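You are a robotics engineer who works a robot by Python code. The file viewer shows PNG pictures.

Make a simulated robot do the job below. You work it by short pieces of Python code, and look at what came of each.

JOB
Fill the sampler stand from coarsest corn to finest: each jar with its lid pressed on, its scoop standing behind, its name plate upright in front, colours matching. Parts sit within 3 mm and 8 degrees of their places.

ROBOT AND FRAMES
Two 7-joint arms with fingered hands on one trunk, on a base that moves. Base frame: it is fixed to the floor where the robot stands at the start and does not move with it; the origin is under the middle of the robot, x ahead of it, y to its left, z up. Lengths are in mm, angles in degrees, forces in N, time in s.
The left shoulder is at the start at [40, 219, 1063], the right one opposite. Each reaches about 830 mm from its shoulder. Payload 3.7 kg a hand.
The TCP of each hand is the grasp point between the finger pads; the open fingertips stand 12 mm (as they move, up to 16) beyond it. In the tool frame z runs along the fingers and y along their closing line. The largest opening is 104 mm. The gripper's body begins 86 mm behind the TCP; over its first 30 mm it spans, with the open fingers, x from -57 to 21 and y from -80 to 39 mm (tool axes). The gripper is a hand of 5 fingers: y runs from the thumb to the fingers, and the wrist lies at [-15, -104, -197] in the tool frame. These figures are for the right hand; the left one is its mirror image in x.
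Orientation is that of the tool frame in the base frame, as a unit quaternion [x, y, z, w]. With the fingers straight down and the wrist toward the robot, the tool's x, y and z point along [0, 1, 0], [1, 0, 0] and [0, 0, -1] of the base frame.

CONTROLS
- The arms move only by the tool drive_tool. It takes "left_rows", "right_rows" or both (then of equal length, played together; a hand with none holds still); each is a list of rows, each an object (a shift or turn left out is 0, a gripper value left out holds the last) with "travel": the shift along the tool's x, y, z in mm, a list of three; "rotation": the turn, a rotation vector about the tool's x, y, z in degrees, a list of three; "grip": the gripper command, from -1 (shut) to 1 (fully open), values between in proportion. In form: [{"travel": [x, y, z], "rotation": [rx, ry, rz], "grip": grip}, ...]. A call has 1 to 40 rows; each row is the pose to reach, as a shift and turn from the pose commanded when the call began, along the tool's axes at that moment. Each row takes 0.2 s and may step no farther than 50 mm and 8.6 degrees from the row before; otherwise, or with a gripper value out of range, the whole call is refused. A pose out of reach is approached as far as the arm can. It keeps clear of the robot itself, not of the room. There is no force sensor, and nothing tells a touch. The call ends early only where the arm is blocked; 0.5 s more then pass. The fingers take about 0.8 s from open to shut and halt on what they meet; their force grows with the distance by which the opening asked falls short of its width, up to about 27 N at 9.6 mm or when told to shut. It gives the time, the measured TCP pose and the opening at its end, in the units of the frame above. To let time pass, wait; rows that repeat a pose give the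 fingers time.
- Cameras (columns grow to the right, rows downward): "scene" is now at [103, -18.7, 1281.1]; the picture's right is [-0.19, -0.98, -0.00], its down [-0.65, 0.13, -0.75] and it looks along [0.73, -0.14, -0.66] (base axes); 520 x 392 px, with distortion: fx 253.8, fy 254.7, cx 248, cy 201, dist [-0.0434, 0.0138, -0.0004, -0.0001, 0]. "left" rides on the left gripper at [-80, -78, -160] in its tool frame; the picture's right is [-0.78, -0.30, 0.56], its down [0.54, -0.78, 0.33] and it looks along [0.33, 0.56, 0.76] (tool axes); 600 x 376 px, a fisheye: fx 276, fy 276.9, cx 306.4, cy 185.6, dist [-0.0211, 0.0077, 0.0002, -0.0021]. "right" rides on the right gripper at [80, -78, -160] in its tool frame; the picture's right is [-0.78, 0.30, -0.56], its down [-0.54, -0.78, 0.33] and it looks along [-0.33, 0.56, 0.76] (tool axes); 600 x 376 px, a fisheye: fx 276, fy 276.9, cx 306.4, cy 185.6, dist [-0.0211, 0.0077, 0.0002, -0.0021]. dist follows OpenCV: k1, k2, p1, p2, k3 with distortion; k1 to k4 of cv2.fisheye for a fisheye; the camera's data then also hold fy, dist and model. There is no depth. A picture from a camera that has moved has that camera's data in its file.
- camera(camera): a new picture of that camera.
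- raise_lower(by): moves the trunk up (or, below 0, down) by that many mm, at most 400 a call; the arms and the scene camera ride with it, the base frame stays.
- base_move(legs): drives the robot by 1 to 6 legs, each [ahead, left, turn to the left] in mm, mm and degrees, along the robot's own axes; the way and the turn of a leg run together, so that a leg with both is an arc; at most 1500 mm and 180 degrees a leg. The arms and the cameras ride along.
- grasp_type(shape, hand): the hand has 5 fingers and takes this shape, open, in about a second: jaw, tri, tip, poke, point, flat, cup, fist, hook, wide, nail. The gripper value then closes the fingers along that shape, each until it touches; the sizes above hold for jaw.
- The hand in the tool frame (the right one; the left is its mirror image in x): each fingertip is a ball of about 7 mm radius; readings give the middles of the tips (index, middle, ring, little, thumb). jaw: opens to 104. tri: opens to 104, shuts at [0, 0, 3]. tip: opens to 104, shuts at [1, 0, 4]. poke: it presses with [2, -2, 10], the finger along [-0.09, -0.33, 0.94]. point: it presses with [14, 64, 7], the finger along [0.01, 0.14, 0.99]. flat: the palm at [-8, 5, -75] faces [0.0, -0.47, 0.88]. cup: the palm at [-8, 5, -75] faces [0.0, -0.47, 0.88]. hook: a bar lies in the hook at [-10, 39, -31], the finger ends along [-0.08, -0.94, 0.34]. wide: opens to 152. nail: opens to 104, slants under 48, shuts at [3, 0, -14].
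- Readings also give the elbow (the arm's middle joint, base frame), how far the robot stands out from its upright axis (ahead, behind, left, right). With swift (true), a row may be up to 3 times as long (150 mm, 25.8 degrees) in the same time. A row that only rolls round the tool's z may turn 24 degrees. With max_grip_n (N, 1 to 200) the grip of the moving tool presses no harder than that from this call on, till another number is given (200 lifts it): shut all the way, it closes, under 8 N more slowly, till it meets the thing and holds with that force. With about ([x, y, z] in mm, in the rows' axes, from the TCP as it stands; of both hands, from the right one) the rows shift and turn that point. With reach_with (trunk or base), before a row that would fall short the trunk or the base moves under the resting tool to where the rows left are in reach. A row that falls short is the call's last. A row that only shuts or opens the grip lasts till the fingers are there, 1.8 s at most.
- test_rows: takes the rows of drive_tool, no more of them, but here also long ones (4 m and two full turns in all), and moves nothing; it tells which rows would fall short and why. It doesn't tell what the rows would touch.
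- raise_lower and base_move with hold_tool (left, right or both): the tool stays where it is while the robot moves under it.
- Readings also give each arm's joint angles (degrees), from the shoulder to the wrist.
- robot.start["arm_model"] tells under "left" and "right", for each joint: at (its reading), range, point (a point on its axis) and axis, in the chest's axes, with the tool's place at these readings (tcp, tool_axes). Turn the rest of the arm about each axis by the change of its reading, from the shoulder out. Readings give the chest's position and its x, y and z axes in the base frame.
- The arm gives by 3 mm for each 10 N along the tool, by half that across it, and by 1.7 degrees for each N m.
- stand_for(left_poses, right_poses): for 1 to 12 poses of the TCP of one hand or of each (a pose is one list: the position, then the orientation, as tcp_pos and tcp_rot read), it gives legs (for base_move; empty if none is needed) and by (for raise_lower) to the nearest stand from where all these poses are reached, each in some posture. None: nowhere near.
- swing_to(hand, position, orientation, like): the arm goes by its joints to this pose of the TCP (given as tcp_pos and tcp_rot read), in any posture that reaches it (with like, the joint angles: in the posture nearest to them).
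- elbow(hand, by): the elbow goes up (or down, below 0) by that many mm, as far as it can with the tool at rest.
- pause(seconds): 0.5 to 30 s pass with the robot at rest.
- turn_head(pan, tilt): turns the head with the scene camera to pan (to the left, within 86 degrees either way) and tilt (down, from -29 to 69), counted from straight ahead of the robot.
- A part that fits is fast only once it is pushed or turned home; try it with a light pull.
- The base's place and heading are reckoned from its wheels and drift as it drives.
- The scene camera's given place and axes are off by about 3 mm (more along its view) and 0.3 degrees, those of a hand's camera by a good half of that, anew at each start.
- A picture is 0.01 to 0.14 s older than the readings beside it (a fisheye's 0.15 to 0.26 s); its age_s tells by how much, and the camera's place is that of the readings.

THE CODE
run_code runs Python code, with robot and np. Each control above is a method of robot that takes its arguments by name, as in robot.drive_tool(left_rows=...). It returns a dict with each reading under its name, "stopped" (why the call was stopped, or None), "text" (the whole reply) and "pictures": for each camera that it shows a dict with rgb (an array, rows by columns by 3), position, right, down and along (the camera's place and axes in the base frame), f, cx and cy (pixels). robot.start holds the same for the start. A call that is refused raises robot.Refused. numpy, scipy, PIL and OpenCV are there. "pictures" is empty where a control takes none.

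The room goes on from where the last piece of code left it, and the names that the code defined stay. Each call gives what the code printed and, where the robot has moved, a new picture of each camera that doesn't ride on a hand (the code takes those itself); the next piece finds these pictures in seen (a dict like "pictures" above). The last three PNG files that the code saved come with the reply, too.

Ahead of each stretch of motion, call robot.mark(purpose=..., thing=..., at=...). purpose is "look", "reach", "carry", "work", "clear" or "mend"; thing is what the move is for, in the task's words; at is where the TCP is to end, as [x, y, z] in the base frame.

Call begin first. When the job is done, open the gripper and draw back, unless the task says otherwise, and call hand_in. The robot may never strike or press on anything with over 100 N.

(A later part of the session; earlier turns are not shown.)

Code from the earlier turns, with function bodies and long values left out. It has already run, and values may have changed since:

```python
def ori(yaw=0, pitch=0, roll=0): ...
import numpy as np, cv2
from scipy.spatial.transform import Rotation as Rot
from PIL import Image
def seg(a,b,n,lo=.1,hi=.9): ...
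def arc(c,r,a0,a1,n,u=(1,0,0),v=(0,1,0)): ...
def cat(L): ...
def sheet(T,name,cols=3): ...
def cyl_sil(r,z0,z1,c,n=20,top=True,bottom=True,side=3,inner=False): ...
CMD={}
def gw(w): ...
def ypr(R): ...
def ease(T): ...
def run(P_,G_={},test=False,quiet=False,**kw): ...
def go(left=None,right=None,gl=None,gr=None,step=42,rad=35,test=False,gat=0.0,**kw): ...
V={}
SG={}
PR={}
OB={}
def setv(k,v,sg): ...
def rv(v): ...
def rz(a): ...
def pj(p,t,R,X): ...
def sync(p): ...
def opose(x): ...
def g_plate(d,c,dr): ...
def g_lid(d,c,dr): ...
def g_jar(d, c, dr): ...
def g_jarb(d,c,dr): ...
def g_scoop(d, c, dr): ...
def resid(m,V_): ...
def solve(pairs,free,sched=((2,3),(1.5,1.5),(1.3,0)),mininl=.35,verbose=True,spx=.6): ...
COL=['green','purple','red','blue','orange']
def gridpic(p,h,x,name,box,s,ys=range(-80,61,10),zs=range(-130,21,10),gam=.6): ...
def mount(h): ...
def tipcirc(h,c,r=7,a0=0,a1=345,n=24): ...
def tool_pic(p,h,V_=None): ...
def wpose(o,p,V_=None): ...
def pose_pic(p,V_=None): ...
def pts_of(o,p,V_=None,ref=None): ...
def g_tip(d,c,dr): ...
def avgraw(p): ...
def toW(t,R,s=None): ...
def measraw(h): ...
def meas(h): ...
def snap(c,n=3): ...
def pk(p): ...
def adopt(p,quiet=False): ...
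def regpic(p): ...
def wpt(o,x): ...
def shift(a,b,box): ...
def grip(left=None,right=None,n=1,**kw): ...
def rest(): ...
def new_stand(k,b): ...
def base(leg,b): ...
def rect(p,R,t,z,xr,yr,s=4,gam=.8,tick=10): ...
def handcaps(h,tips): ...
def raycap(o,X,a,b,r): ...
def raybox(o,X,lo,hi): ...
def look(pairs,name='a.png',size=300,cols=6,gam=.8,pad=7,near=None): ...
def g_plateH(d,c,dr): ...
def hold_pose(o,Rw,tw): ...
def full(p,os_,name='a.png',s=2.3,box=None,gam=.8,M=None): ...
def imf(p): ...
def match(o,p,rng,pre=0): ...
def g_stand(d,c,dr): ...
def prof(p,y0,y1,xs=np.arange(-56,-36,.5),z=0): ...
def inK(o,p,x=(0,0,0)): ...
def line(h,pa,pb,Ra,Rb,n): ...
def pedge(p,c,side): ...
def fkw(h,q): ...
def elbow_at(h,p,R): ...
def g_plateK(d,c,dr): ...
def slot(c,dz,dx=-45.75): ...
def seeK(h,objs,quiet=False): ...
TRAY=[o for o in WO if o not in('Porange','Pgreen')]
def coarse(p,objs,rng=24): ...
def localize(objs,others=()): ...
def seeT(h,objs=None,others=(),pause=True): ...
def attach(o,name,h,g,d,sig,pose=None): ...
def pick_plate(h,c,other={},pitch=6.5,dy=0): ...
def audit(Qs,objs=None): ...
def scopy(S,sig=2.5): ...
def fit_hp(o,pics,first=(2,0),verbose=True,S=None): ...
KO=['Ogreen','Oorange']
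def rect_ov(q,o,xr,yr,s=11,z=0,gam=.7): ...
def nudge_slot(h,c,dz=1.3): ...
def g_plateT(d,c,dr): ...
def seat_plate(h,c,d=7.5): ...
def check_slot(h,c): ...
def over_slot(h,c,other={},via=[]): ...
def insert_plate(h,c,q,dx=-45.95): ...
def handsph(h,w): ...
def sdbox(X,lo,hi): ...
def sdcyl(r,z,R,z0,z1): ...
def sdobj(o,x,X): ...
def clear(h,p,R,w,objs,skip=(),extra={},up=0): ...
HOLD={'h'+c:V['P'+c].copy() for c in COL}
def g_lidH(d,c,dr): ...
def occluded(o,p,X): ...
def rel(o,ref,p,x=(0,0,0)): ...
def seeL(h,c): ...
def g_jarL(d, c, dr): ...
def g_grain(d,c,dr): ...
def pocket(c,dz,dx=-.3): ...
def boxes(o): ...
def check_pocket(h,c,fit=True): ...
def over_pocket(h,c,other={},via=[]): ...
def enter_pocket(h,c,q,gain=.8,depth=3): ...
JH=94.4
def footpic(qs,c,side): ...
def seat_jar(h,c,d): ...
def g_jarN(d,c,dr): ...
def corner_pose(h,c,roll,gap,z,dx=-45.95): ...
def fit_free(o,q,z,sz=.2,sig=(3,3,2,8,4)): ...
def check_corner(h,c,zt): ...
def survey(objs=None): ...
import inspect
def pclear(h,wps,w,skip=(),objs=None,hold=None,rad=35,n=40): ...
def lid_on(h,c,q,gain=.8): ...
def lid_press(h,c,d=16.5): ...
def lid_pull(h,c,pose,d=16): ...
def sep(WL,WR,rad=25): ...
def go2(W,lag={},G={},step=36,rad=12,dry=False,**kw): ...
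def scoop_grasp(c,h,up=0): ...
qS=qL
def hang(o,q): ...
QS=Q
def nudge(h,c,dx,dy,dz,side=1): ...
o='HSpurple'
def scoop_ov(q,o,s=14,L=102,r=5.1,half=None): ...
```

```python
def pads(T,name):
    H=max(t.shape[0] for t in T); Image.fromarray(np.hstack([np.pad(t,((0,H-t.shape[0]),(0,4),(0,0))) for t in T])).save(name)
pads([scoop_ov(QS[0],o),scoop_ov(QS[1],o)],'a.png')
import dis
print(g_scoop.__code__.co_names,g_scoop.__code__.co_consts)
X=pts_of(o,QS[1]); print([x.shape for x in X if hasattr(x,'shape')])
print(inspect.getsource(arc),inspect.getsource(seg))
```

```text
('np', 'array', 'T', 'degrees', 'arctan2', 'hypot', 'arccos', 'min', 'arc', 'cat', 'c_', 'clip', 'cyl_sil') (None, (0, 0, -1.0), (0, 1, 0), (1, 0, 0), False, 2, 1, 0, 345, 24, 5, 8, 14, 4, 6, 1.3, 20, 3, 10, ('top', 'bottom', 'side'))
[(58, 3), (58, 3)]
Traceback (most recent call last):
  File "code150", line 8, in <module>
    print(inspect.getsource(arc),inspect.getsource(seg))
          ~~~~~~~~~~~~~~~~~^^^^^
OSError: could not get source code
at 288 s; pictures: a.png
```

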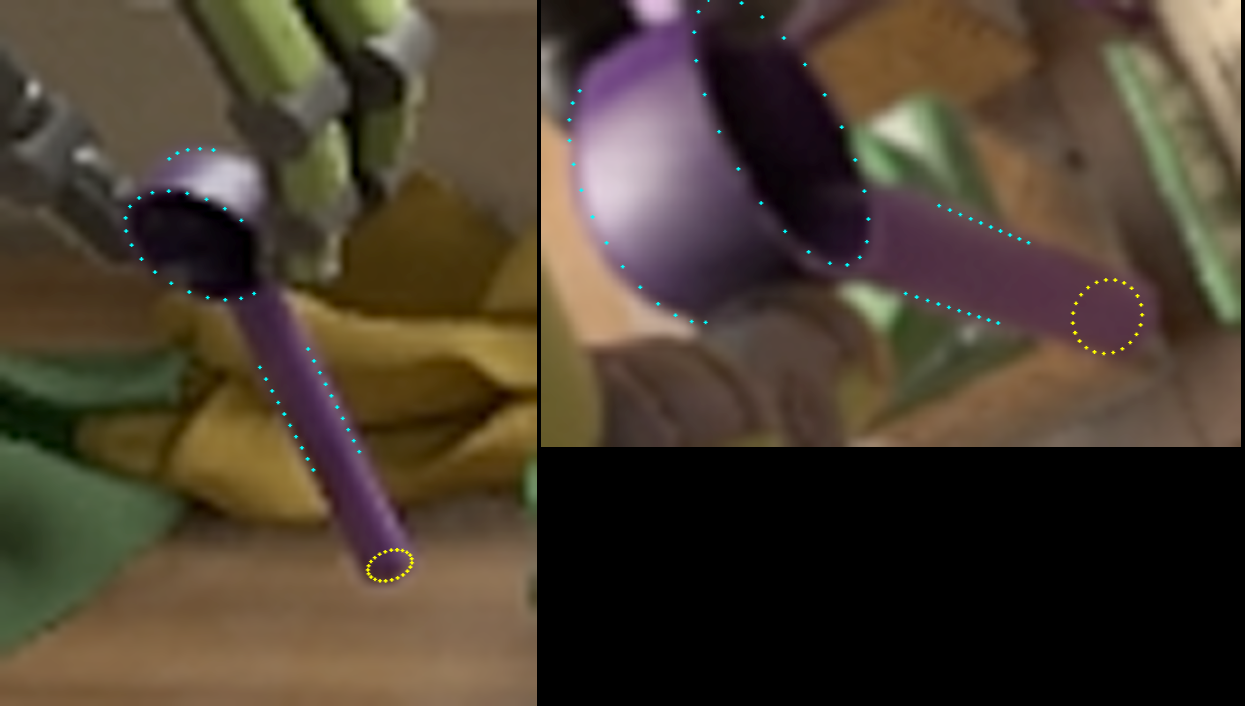

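```python
def g_scoopH(d,c,dr):
    a=g_scoop(np.r_[d[:4],dr[4],d[5]],c,dr[:6]); b=cyl_sil(d[3],-d[6],-70,c,n=12,top=False,bottom=True,side=8)
    return cat([a,b])
setv('d_scoopH',np.r_[V['d_scoop'],104.],[.2,.3,.3,.3,0,.3,1.5]); OB[o]=(g_scoopH,'d_scoopH')
PR[o]=V[o].copy(); SG[o][:]=[1,1,1,2,2,3]
solve([(o,QS[0]),(o,QS[1]),(o,qS)],[o,'d_scoopH'],sched=((2.5,0),(2,0),(1.3,0)),mininl=0,verbose=0); print(V[o].round(1),V['d_scoopH'].round(2),[round(m['inl'],2) for m in solve.M])
look([(o,QS[0]),(o,QS[1]),(o,qS)],'a.png',size=520,cols=3)
```

```text
[ 0.6  0.1 -1.9  0.2  0.5 88. ] [ 13.69   8.73   6.77   5.58  78.    12.52 101.83] [1.0, 0.72, 0.84]
at 288 s; pictures: a.png
```

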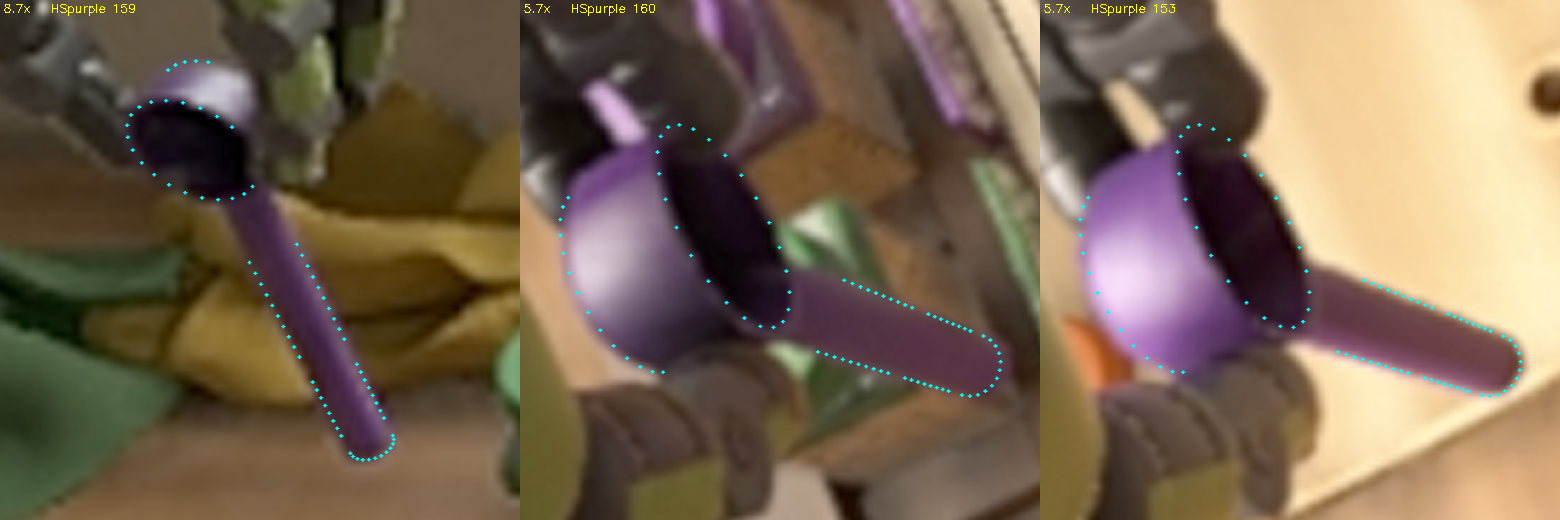

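```python
SL=101.8
def hole(c,dz):
    Rk,tk=opose(V['K']); return Rk,tk+Rk@[50,(2-COL.index(c))*68.,18.8+SL+dz]
print(V['d_K'] if 'd_K' in V else [k for k in V if k.startswith('d_')])
pp,Rp=hold_pose('HSpurple',*hole('purple',6)); print(pp,ypr(Rp),elbow_at('left',pp,Rp),elbow_at('left',pp-[0,0,35],Rp))
for pit in (0,10,20):
  for y in (-60,-45,-30,-15,0,15,30,45,60):
    R=ori(y,0); R=Rot.from_euler('y',-pit,degrees=True).as_matrix()@R; p=np.r_[V['Lorange'][:2],842.6]
    print(pit,y,clear('right',p,R,53,TRAY,('Lorange',),HOLD,up=30),clear('left',p,R,53,TRAY,('Lorange',),HOLD,up=30))
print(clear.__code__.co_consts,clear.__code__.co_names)
```

```text
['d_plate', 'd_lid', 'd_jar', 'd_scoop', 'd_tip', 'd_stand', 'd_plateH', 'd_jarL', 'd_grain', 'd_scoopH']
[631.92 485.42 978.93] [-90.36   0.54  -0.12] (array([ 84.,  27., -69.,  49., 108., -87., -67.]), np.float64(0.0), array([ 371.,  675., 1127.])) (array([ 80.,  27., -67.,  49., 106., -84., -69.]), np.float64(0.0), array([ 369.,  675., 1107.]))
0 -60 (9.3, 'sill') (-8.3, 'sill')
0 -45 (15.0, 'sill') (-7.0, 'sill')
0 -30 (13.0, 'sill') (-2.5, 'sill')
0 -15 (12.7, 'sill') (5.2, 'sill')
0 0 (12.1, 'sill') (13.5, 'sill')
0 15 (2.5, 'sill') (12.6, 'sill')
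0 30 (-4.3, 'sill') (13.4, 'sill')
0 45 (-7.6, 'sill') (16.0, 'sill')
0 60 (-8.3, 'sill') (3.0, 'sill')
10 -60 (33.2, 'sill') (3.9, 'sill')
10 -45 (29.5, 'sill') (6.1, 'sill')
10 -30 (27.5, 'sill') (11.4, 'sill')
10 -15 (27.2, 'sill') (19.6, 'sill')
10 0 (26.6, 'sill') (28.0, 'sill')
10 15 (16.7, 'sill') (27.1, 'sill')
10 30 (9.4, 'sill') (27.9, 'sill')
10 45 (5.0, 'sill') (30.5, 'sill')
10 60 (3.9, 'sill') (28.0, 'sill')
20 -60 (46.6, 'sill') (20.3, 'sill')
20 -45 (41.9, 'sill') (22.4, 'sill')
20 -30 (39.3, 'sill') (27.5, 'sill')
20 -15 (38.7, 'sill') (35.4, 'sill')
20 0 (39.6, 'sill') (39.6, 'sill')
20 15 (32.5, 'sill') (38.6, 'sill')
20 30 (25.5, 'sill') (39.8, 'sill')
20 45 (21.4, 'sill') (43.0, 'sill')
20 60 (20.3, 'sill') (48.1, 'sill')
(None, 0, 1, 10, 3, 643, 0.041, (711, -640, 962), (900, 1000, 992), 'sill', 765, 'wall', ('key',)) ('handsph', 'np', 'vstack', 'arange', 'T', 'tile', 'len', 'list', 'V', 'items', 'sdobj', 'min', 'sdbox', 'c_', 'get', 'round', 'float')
at 288 s; pictures: none, as the robot has not moved
```

```python
p,R=CMD['right']
WR=[(p+[0,-3,45],R),(np.array([560,235,1010.]),ori(-10))]
WL=[(pp+[-6,8,78],Rp),(pp+[0,0,40],Rp),(pp+[0,0,12],Rp),(pp,Rp)]
print(go2({'left':WL,'right':WR},{'left':2},dry=True,step=30))
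robot.mark(purpose='carry',thing='purple scoop',at=pp.tolist())
go2({'left':WL,'right':WR},{'left':2},step=30)
def holepic(qs,c,o=None,name='b.png',s=22):
    Rk,tk=opose(V['K']); y0=(2-COL.index(c))*68.; T=[]
    for q in qs:
        im=rect(q,Rk,tk,18.8,(34,66),(y0-16,y0+16),s,gam=.7,tick=2)
        f=lambda x,y:(int((y0+16-y)*s),int((66-x)*s))
        for a in np.linspace(0,2*np.pi,36): cv2.circle(im,f(50+5.96*np.cos(a),y0+5.96*np.sin(a)),1,(255,255,0),-1)
        if o:
            X=(pts_of(o,q)[0]-tk)@Rk; cc=Rk.T@(pose_pic(q)[0]-tk); D=cc+(X-cc)*((18.8-cc[2])/(X[:,2]-cc[2]))[:,None]
            for x,y,_ in D: cv2.circle(im,f(x,y),2,(0,255,255),-1)
        T.append(im)
    pads(T,name)
def check_hole(h,c,fit=True,scene=True,adp=True):
    o='HS'+c; q=seeK(h,KO+[o]); y0=(2-COL.index(c))*68.
    if adp: adopt(q)
    else: print('follow',(tool_pic(q,h)[0]-CMD[h][0]).round(1))
    if fit:
        prs=[(o,q)]
        if scene:
            qs=snap('scene'); qs['objs']=KO+[o]; qs['sib']={h:q,('left' if h=='right' else 'right'):snap('left' if h=='right' else 'right')}
            solve([('K',qs)],[pk(qs)],verbose=0,mininl=0); prs.append((o,qs))
        PR[o]=V[o].copy(); SG[o][:]=[.4,.4,.4,1,1,1.5]
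        solve(prs,[o],sched=((2,0),(1.3,0)),mininl=0,verbose=0); print([round(m['inl'],2) for m in solve.M],end=' ')
    b,a=inK(o,q,(0,0,-SL)); print(V[o].round(1),'tip err',(b-[50,y0,18.8]).round(1),a.round(1))
    holepic([q],c,o); return q
q=check_hole('left','purple'); full(q,['K','HSpurple'],'a.png',box=(230,120,470,340),s=4)
```

```text
(11, (245, 261), 243, 'every row is in reach\n')
left tcp [632.8 482.7 978.7] ypr [-90.2   0.8   0.1] err [ 0.9 -2.8 -0.2] [-0.3 -0.2  0.2] w 21.6 q [93, 31, -90, 54, 126, -78, -70] t 290.9
right tcp [ 561.8  229.8 1008.7] ypr [-10.    0.2  -0.1] err [ 1.8 -5.2 -1.3] [-0.1 -0.2  0. ] w 53.3 q [91, 30, -80, 106, 56, -94, 80] t 290.9
  K inl 0.70 pic corr [ 0.7  0.6 -0.4  0.1  0.1 -0. ]
left true tcp [631.8 484.3 978.4] ypr [-90.3   0.8   0. ] vs cmd [-0.1 -1.1 -0.5] [-0.3 -0.1  0.1]
[0.84, 0.94] [ 0.5  0.5 -1.7  0.5  1.1 87. ] tip err [ 1.1 -0.3  5.8] [ 0.4 -0.4 -1. ]
at 291 s; pictures: scene, b.png, a.png
```

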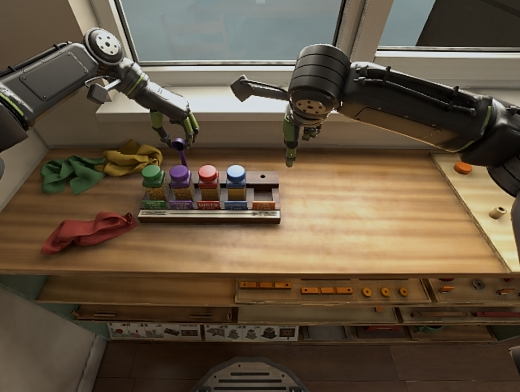

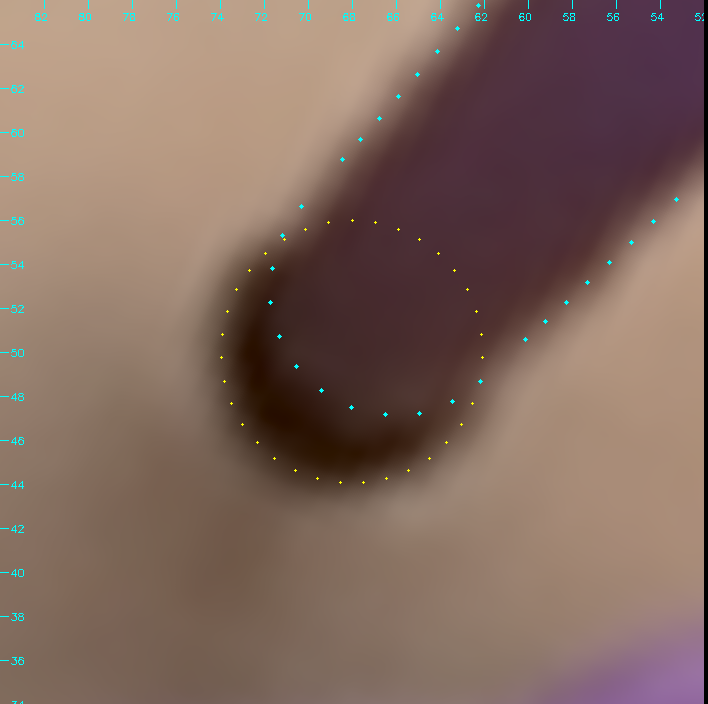

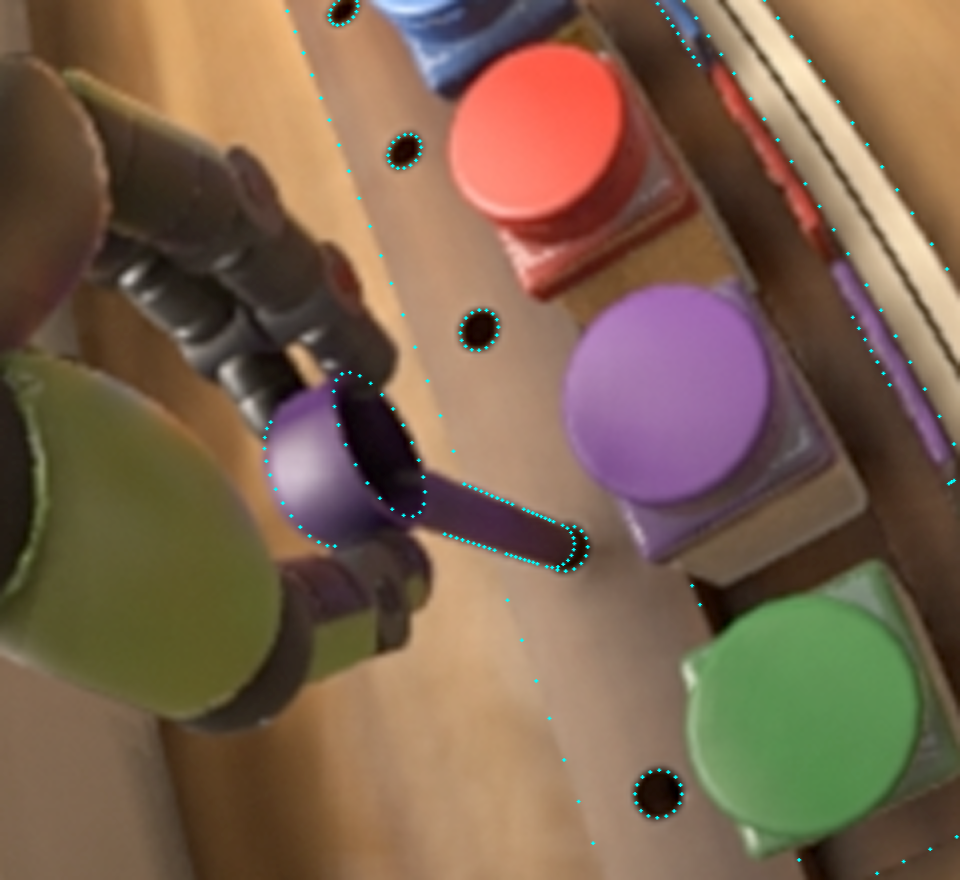

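```python
def snudge(h,c,dx,dy,dz,fit=False):
    Rk,tk=opose(V['K']); p,R=CMD[h]; d=Rk@[dx,dy,0]
    run({h:[(p+d+[0,0,dz*.15],R),(p+d+[0,0,dz*.6],R),(p+d+[0,0,dz],R)]},quiet=True)
    return check_hole(h,c,fit=fit,adp=False)
q=snudge('left','purple',-1.0,.3,-4.2)
```

```text
K inl 0.72 pic corr [ 1.   1.  -0.9  0.1  0.1 -0. ]
follow [-0.3  0.9  0.2]
[ 0.5  0.5 -1.7  0.5  1.1 87. ] tip err [-0.4  0.9  1.7] [ 0.4 -0.3 -0.9]
at 293 s; pictures: scene, b.png
```

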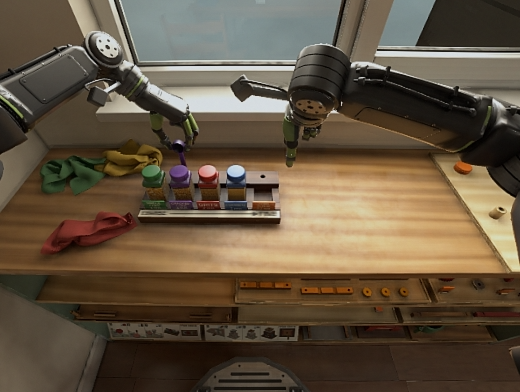

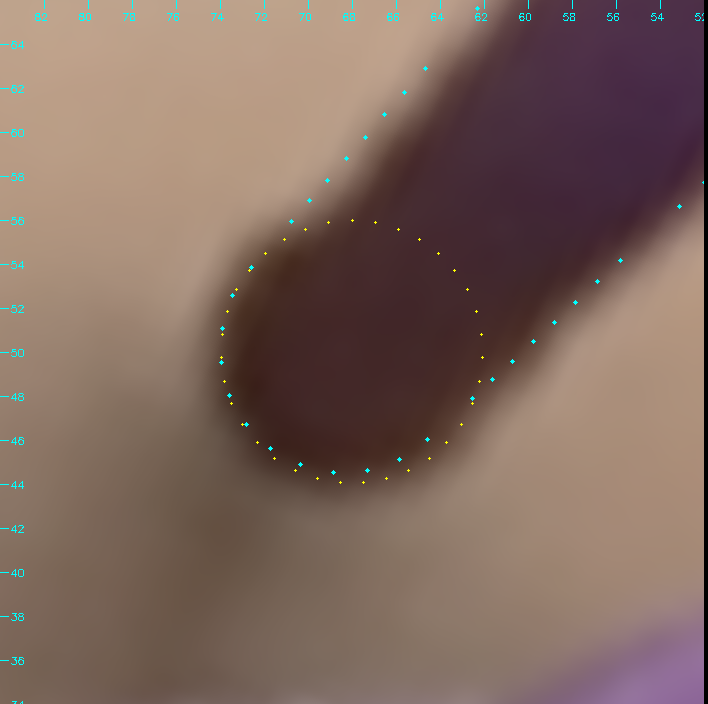

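```python
q=snudge('left','purple',.3,-.2,-5.8,fit=True); full(q,['HSpurple'],'a.png',box=(260,160,400,300),s=6)
```

```text
K inl 0.67 pic corr [ 0.6  0.6 -0.5  0.   0.1 -0.1]
follow [ 0.2  0.5 -0.2]
[0.85, 0.98] [ 0.4  0.  -1.7  0.9  0.5 87.8] tip err [ 0.8 -0.6 -4.5] [-0.2 -0.8 -0.1]
at 294 s; pictures: scene, b.png, a.png
```

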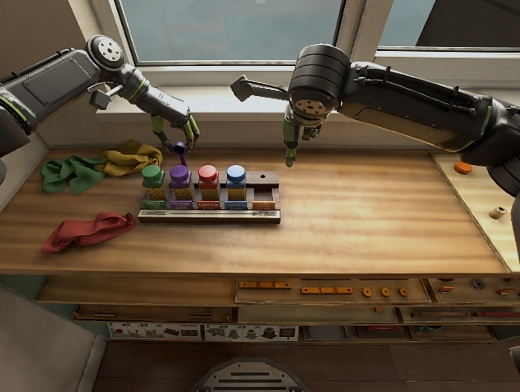

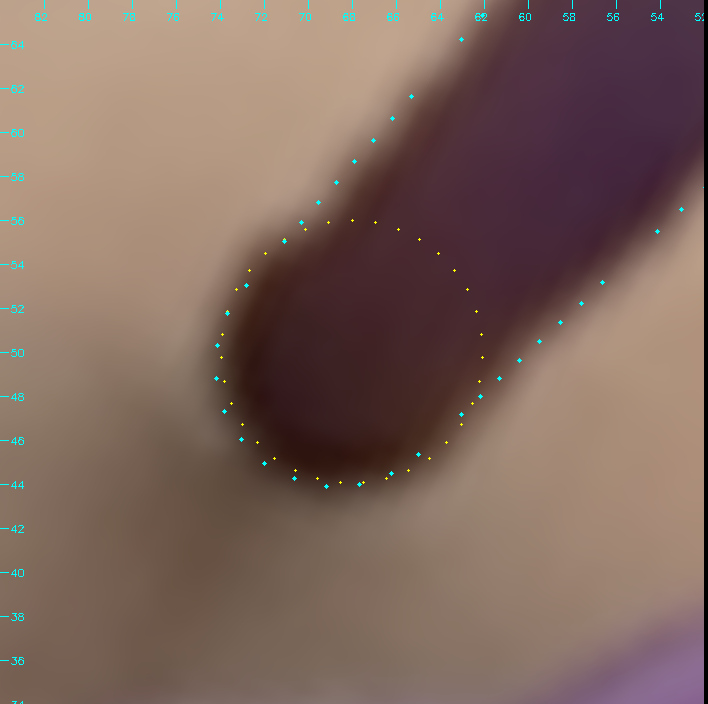

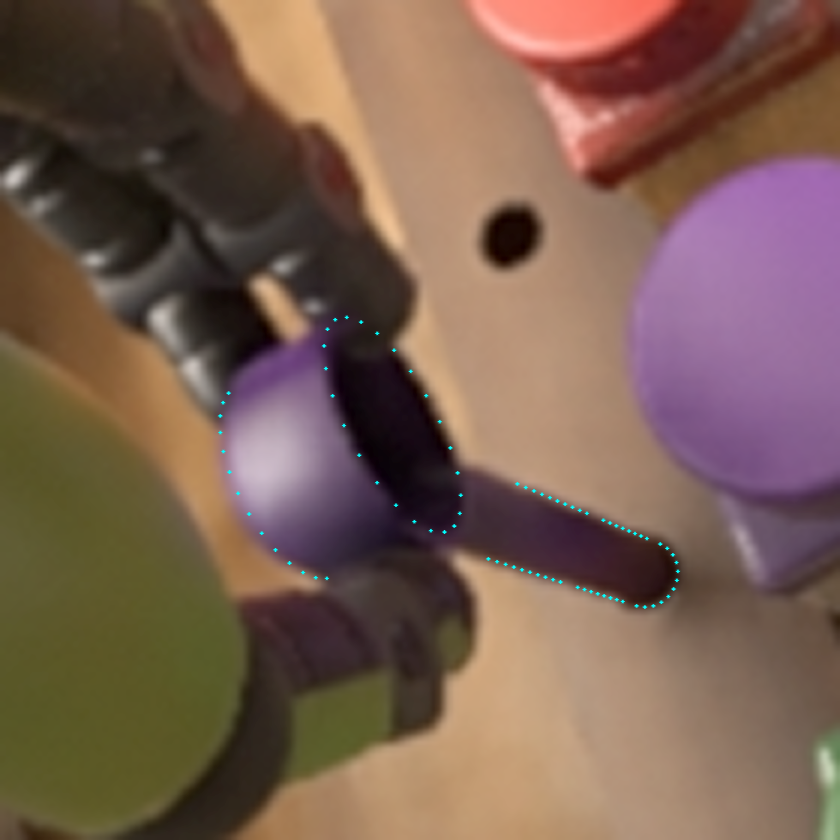

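```python
def g_scoopU(d,c,dr): return g_scoop(np.r_[d[:4],dr[4],d[5]],c,dr[:6])
OB['HSpurple']=(g_scoopU,'d_scoopH')
def sdown(h,c,dz,dx=0,dy=0):
    Rk,tk=opose(V['K']); p,R=CMD[h]; d=Rk@[dx,dy,0]; ks=(.3,.65,.9,1) if dz<-8 else (.6,1)
    run({h:[(p+d+[0,0,dz*k],R) for k in ks]},quiet=True)
    q=check_hole(h,c,adp=False); full(q,['HS'+c],'a.png',box=(260,160,400,300) if h=='left' else (212,160,352,300),s=6); return q
q=sdown('left','purple',-20.5)
```

```text
K inl 0.64 pic corr [ 0.8  0.4 -0.7  0.1  0.1 -0. ]
follow [0.5 1.  0.1]
[0.78, 0.97] [ 0.4  0.2 -1.7  0.9  0.9 87.2] tip err [  1.    0.6 -24.6] [ 0.2 -0.8 -0.7]
at 296 s; pictures: scene, b.png, a.png
```

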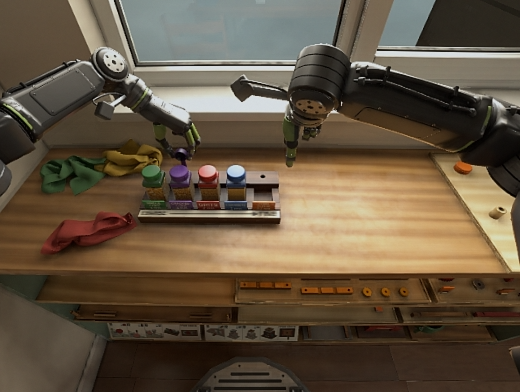

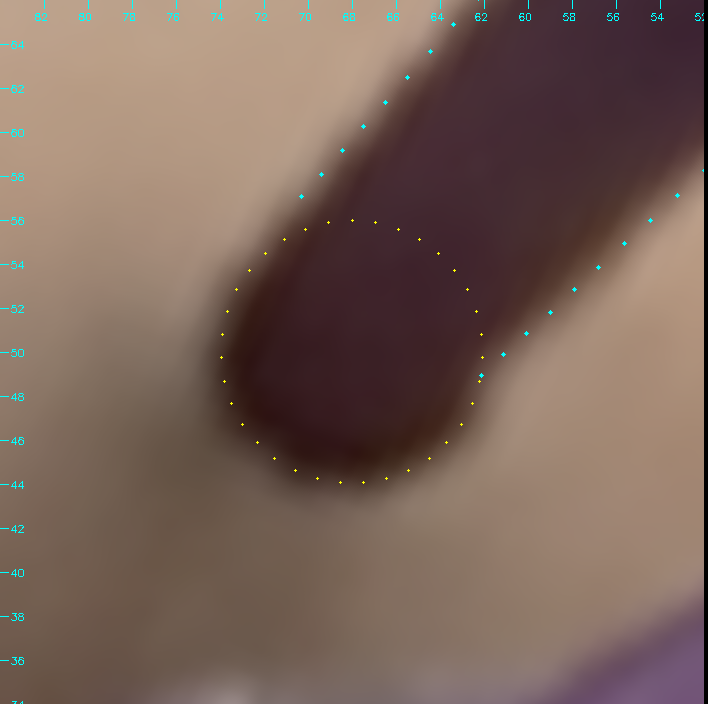

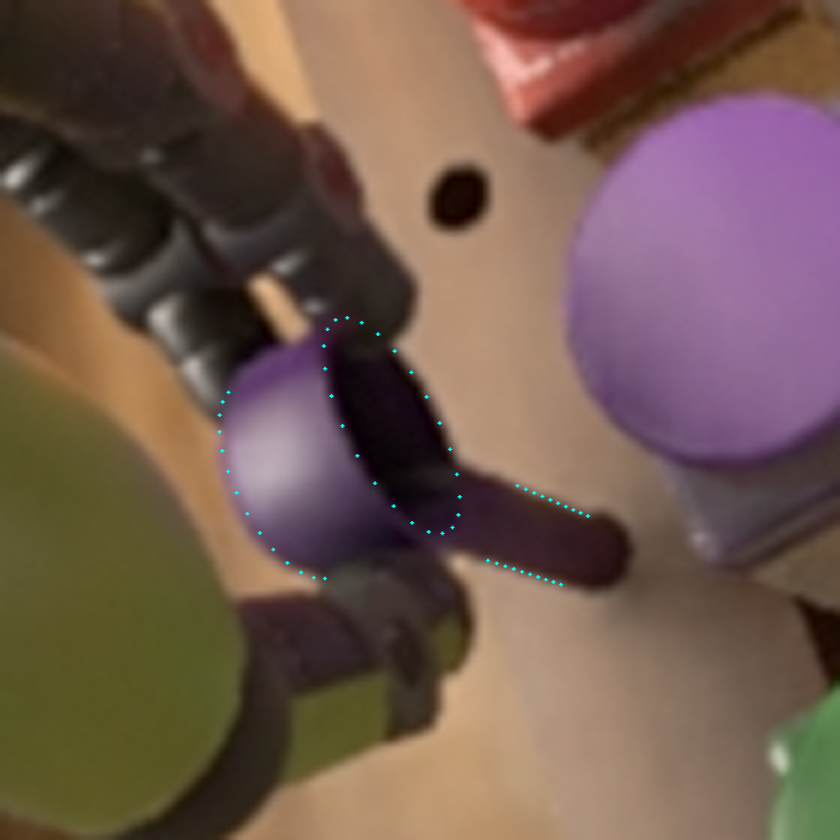

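```python
q=sdown('left','purple',-8.5,dx=-.4)
```

```text
K inl 0.65 pic corr [ 0.7  0.4  0.3  0.   0.1 -0.1]
follow [0.3 1.  1.6]
[0.79, 1.0] [ 0.5  0.2 -1.6  0.7  1.  87.1] tip err [  0.2   0.4 -31.5] [ 0.2 -0.6 -0.8]
at 298 s; pictures: scene, b.png, a.png
```

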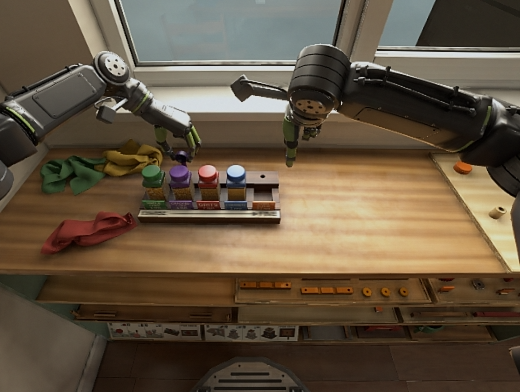

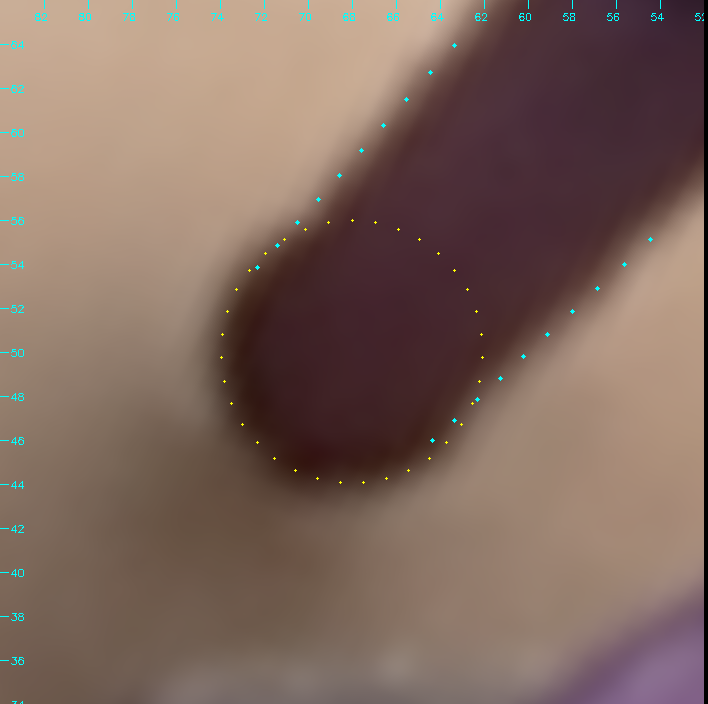

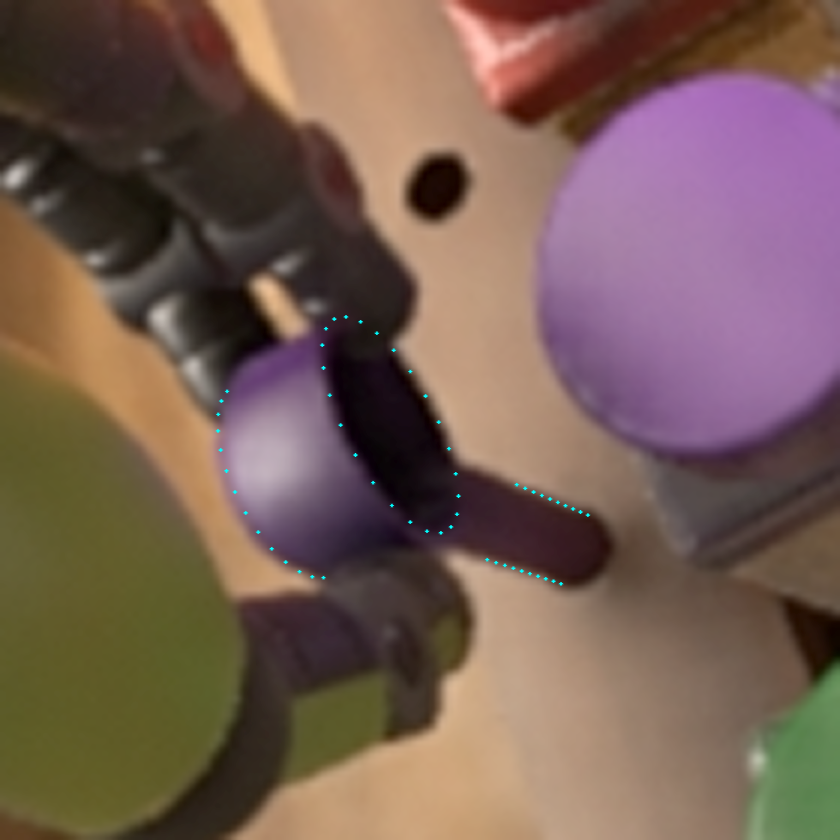

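```python
def scoop_release(h,c):
    p,R=CMD[h]; robot.mark(purpose='clear',thing=c+' scoop',at=(p+[0,0,60]).tolist()); grip(**{h:gw(40)})
    Rk,t_=hole(c,-31.5); OB['U'+c]=(g_scoopU,'d_scoopH'); setv('U'+c,np.r_[t_,0,0,V['K'][5]],[2,2,2,2,2,5]); KO.append('U'+c)
scoop_release('left','purple')
p,R=CMD['left']
go(left=[(p+[0,0,55],R),(np.array([525,680,1015.]),ori(-91))],rad=20,step=40)
rest(); Q=survey(); full(Q[0],[],'a.png',box=(125,135,295,235),s=6); look([('Upurple',q) for q in Q]+[('Nblue',q) for q in Q],'b.png',size=400,cols=3)
```

```text
left tcp [632.3 485.1 939.9] ypr [-90.2   0.8   0.1] err [1.5 0.6 0.5] [ 0.  -0.1  0.1] w 39.5 q [89, 32, -90, 54, 125, -75, -71] t 298.9
  tips left [[-8.6, 28.0, 5.0], [9.8, 27.1, 4.6], [-0.1, -28.5, 3.8]]
left tcp [ 525.8  679.4 1016. ] ypr [-91.1   0.   -0.2] err [ 0.8 -0.6  1. ] [ 0.   0.2 -0.1] w 40.7 q [97, 63, -88, 73, 127, -91, -77] t 301.8
Ogreen [-44.5  -1.   28.7] [-0.2  1.  -1.9]
Oorange [-43.8  -0.9  21.7] [-0.2  7.1 -0.9]
Opurple [-44.4  -0.2  28.9] [-0.  -0.4 -0.6]
Oblue [-44.7   0.1  28.7] [-0.   0.1  0.4]
Ngreen [-0.  -2.2 82.2] [-0.1 -0.8  0. ]
Ored [-44.6   0.2  28.5] [-0.1  1.6  0.1]
Npurple [-0.1 -0.7 81.6] [0.1 1.2 2.7]
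Nred [-0.7 -0.7 82.8] [-2.5  1.9 -0.4]
Nblue [ 1.3 -0.  81.2] [-2.5  2.3 -0.2]
Upurple [48.6 -0.1 90.9] [-0.  -0.3 -3.8]
at 302 s; pictures: scene, a.png, b.png
```

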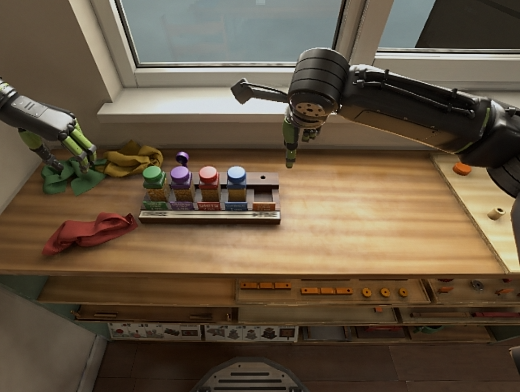

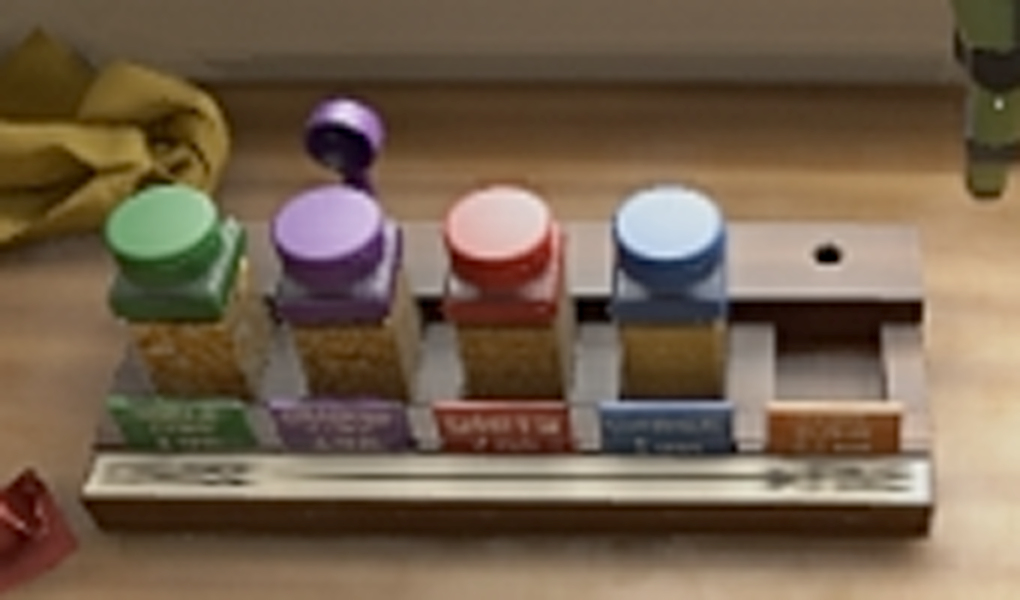

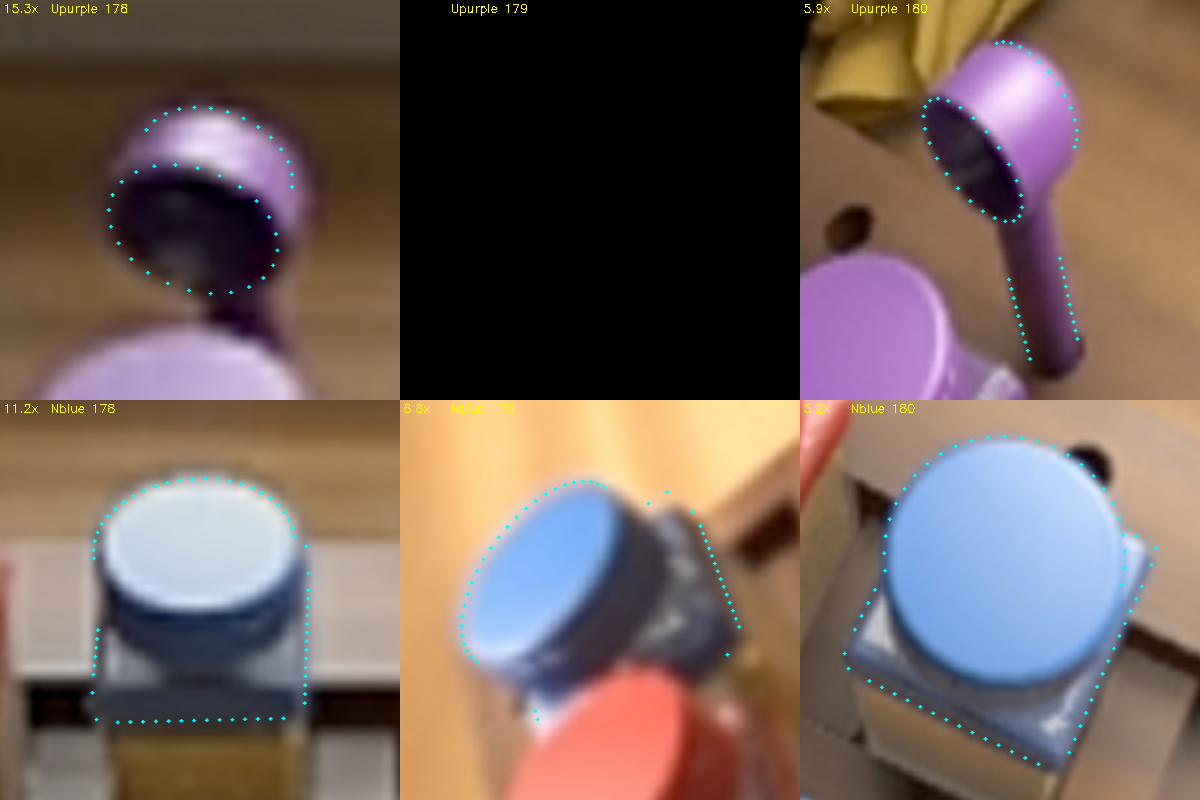

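```python
look([('Oorange',q) for q in Q]+[('Oblue',q) for q in Q],'a.png',size=450,cols=3); full(Q[2],[],'b.png',box=(120,60,340,300),s=4)
print(PR['Oorange'],SG['Oorange'],V['d_plate'],OB['Oorange'],OB['Oblue'])
```

```text
[530.55 284.57 879.71   0.1    2.75  -2.15] [2.  2.  3.  0.5 5.  1.5] [54.9 39.   3.3] (<function g_plateK at 0x7f3ce6dc8360>, 'd_plate') (<function g_plateK at 0x7f3ce6dc8360>, 'd_plate')
at 302 s; pictures: a.png, b.png
```

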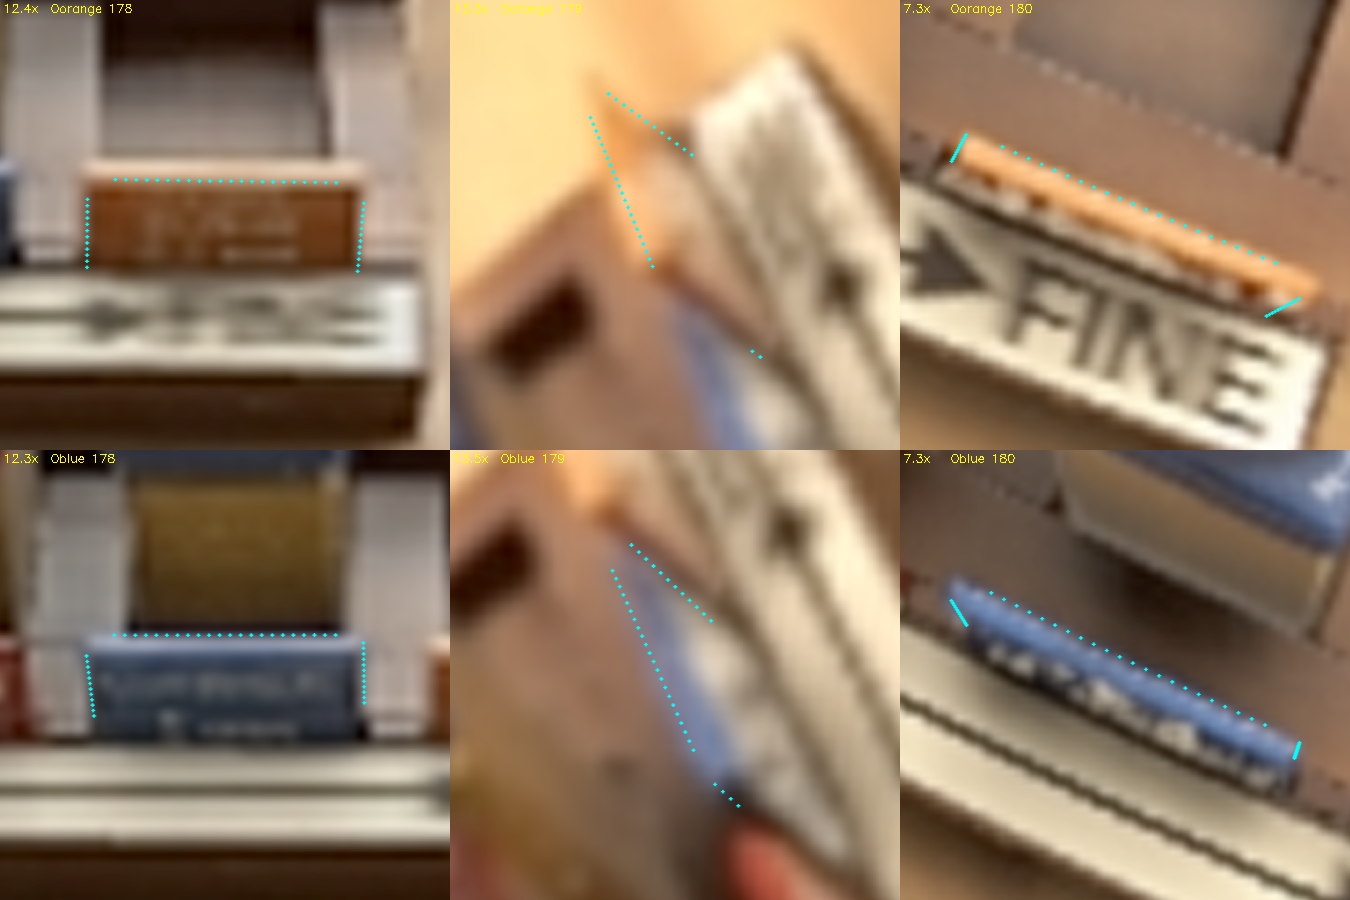

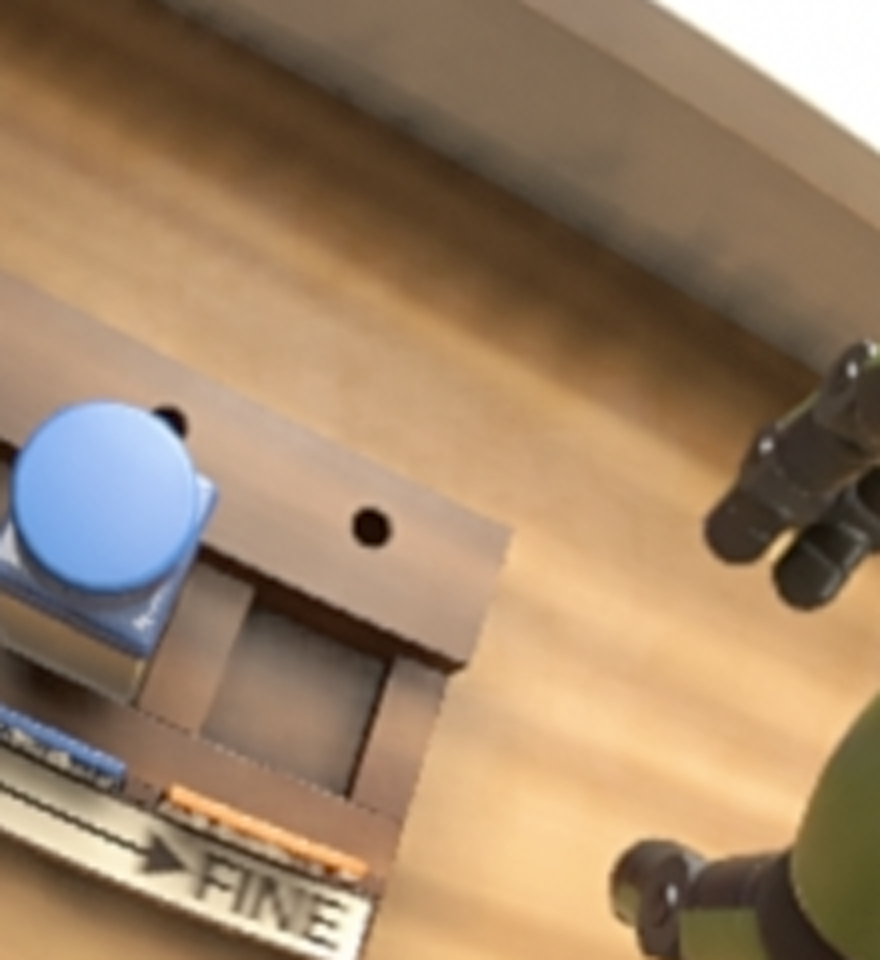

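```python
V['Oorange']=PR['Oorange'].copy()
for o in KO:
    if o[0]=='N': V[o][3:5]=0
robot.mark(purpose='reach',thing='orange lid',at=[545,-525,1010])
base([4,-770,0],[560,-520,0])
Q=localize(TRAY); print(audit(Q)); print(CMD['right'][0],CMD['left'][0])
full(Q[0],TRAY,'a.png',s=2.3)
```

```text
[18.5, -437.5, -1.4] 306.7
coarse [ 4.9 -6.   4.   0. ] s11 [-4.8  3.4 -0.3] pairs 12 inl 0.83 [[-0.5, 0.1, 0.1, -0.0, -0.0, -0.1], [0.1, -0.4, -0.4, 0.1, -0.1, 0.0], [0.2, -0.0, 0.6, -0.0, 0.0, 0.0]]
{'Sgreen': 1.0, 'Sred': 1.0, 'Sblue': 0.93, 'Lorange': 1.0, 'Jorange': 0.74, 'Sorange': 0.93}
[ 539.32 -532.39 1008.03] [ 503.58  -84.47 1016.47]
at 307 s; pictures: scene, a.png
```

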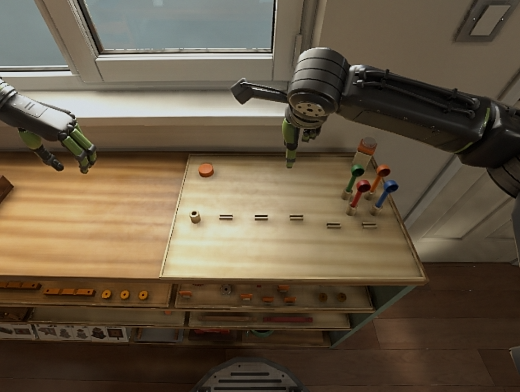

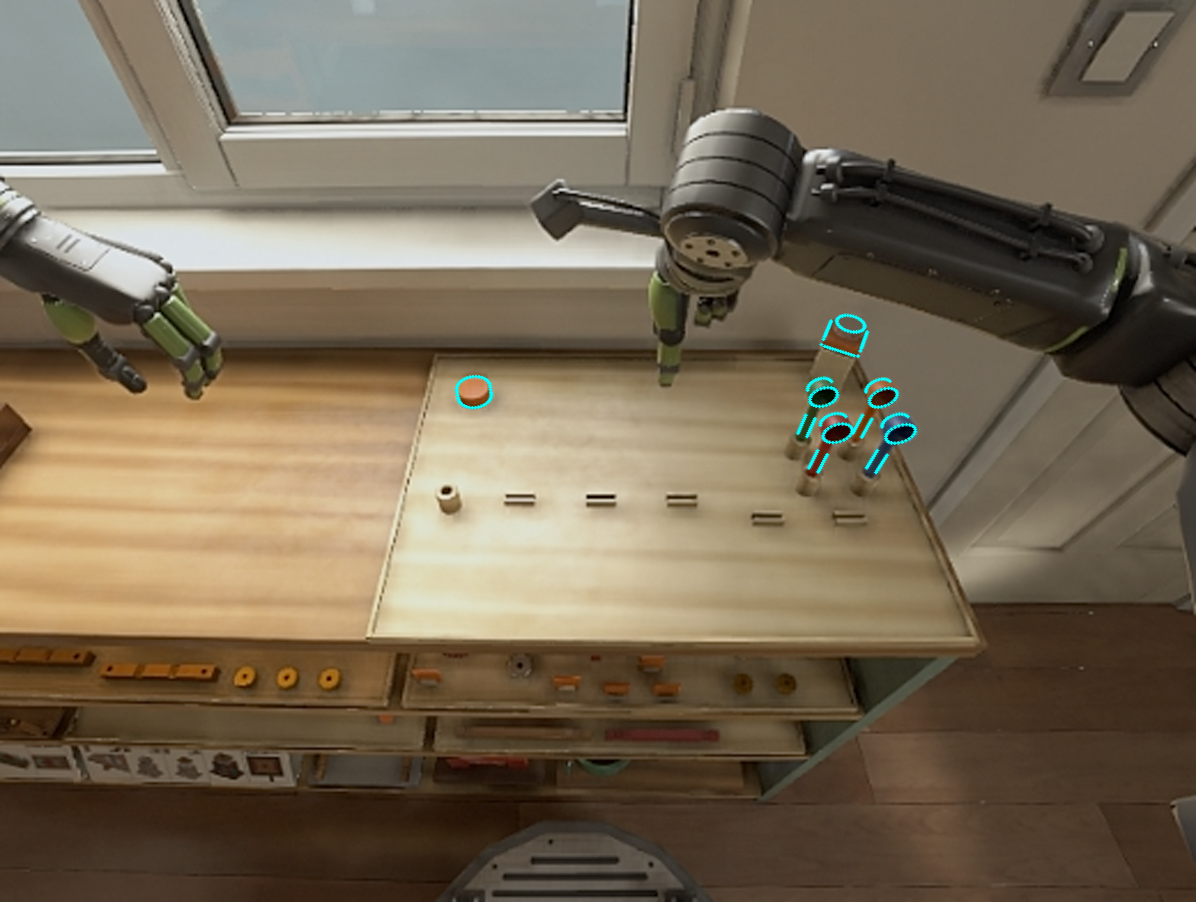

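```python
for y in (-15,-10,-5,0):
    RR=ori(y); pR=np.r_[V['Lorange'][:2],842.6]-.5*RR[:,1]
    WR=[(pR+[-48,-45,70],RR),(pR+[-16,-5,28],RR),(pR+[0,0,22],RR)]
    print(y,elbow_at('right',pR,RR),pclear('right',WR,54,('Lorange',),rad=20),pclear('right',WR,54,(),rad=20),clear('right',pR,RR,54,TRAY,('Lorange',),HOLD,up=0),go2({'right':WR+[(pR,RR)]},dry=True,rad=20))
for y in (-30.5,-20,-10):
    RR=ori(y); p=np.r_[V['Jorange'][:2],921.]
    print(y,elbow_at('right',p,RR),clear('right',p,RR,43,TRAY,('Jorange',),HOLD,up=100))
```

```text
-15 (array([ 77., -23., -90.,  24.,  44., -62.,  73.]), np.float64(14.1), array([ 337., -517., 1088.])) (15.8, 'sill', np.float64(1.0)) (13.8, 'Lorange', np.float64(0.97)) (30.1, 'sill') (10, (315, 296), 287, 'right hand would fall ')
-10 (array([ 77., -23., -90.,  23.,  46., -60.,  67.]), np.float64(9.9), array([ 337., -517., 1089.])) (16.1, 'sill', np.float64(1.0)) (13.7, 'Lorange', np.float64(0.97)) (30.3, 'sill') (10, (315, 297), 287, 'right hand would fall ')
-5 (array([ 77., -23., -90.,  21.,  49., -57.,  61.]), np.float64(6.0), array([ 337., -517., 1089.])) (16.5, 'sill', np.float64(1.0)) (13.7, 'Lorange', np.float64(0.97)) (30.6, 'sill') (10, (317, 297), 287, 'right hand would fall ')
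0 (array([ 77., -23., -90.,  20.,  51., -55.,  54.]), np.float64(2.7), array([ 337., -517., 1090.])) (15.3, 'sill', np.float64(1.0)) (13.7, 'Lorange', np.float64(0.97)) (29.8, 'sill') (10, (319, 287), 287, 'right hand would fall ')
-30.5 (array([ 79.,  37., -75.,  62.,  48., -71.,  56.]), np.float64(0.0), array([ 313., -837., 1108.])) (24.2, 'wall')
-20 (array([ 77.,  39., -71.,  63.,  51., -66.,  44.]), np.float64(0.0), array([ 305., -846., 1101.])) (23.3, 'wall')
-10 (array([ 75.,  40., -67.,  62.,  56., -63.,  30.]), np.float64(0.0), array([ 299., -851., 1095.])) (23.5, 'wall')
at 307 s; pictures: scene
```

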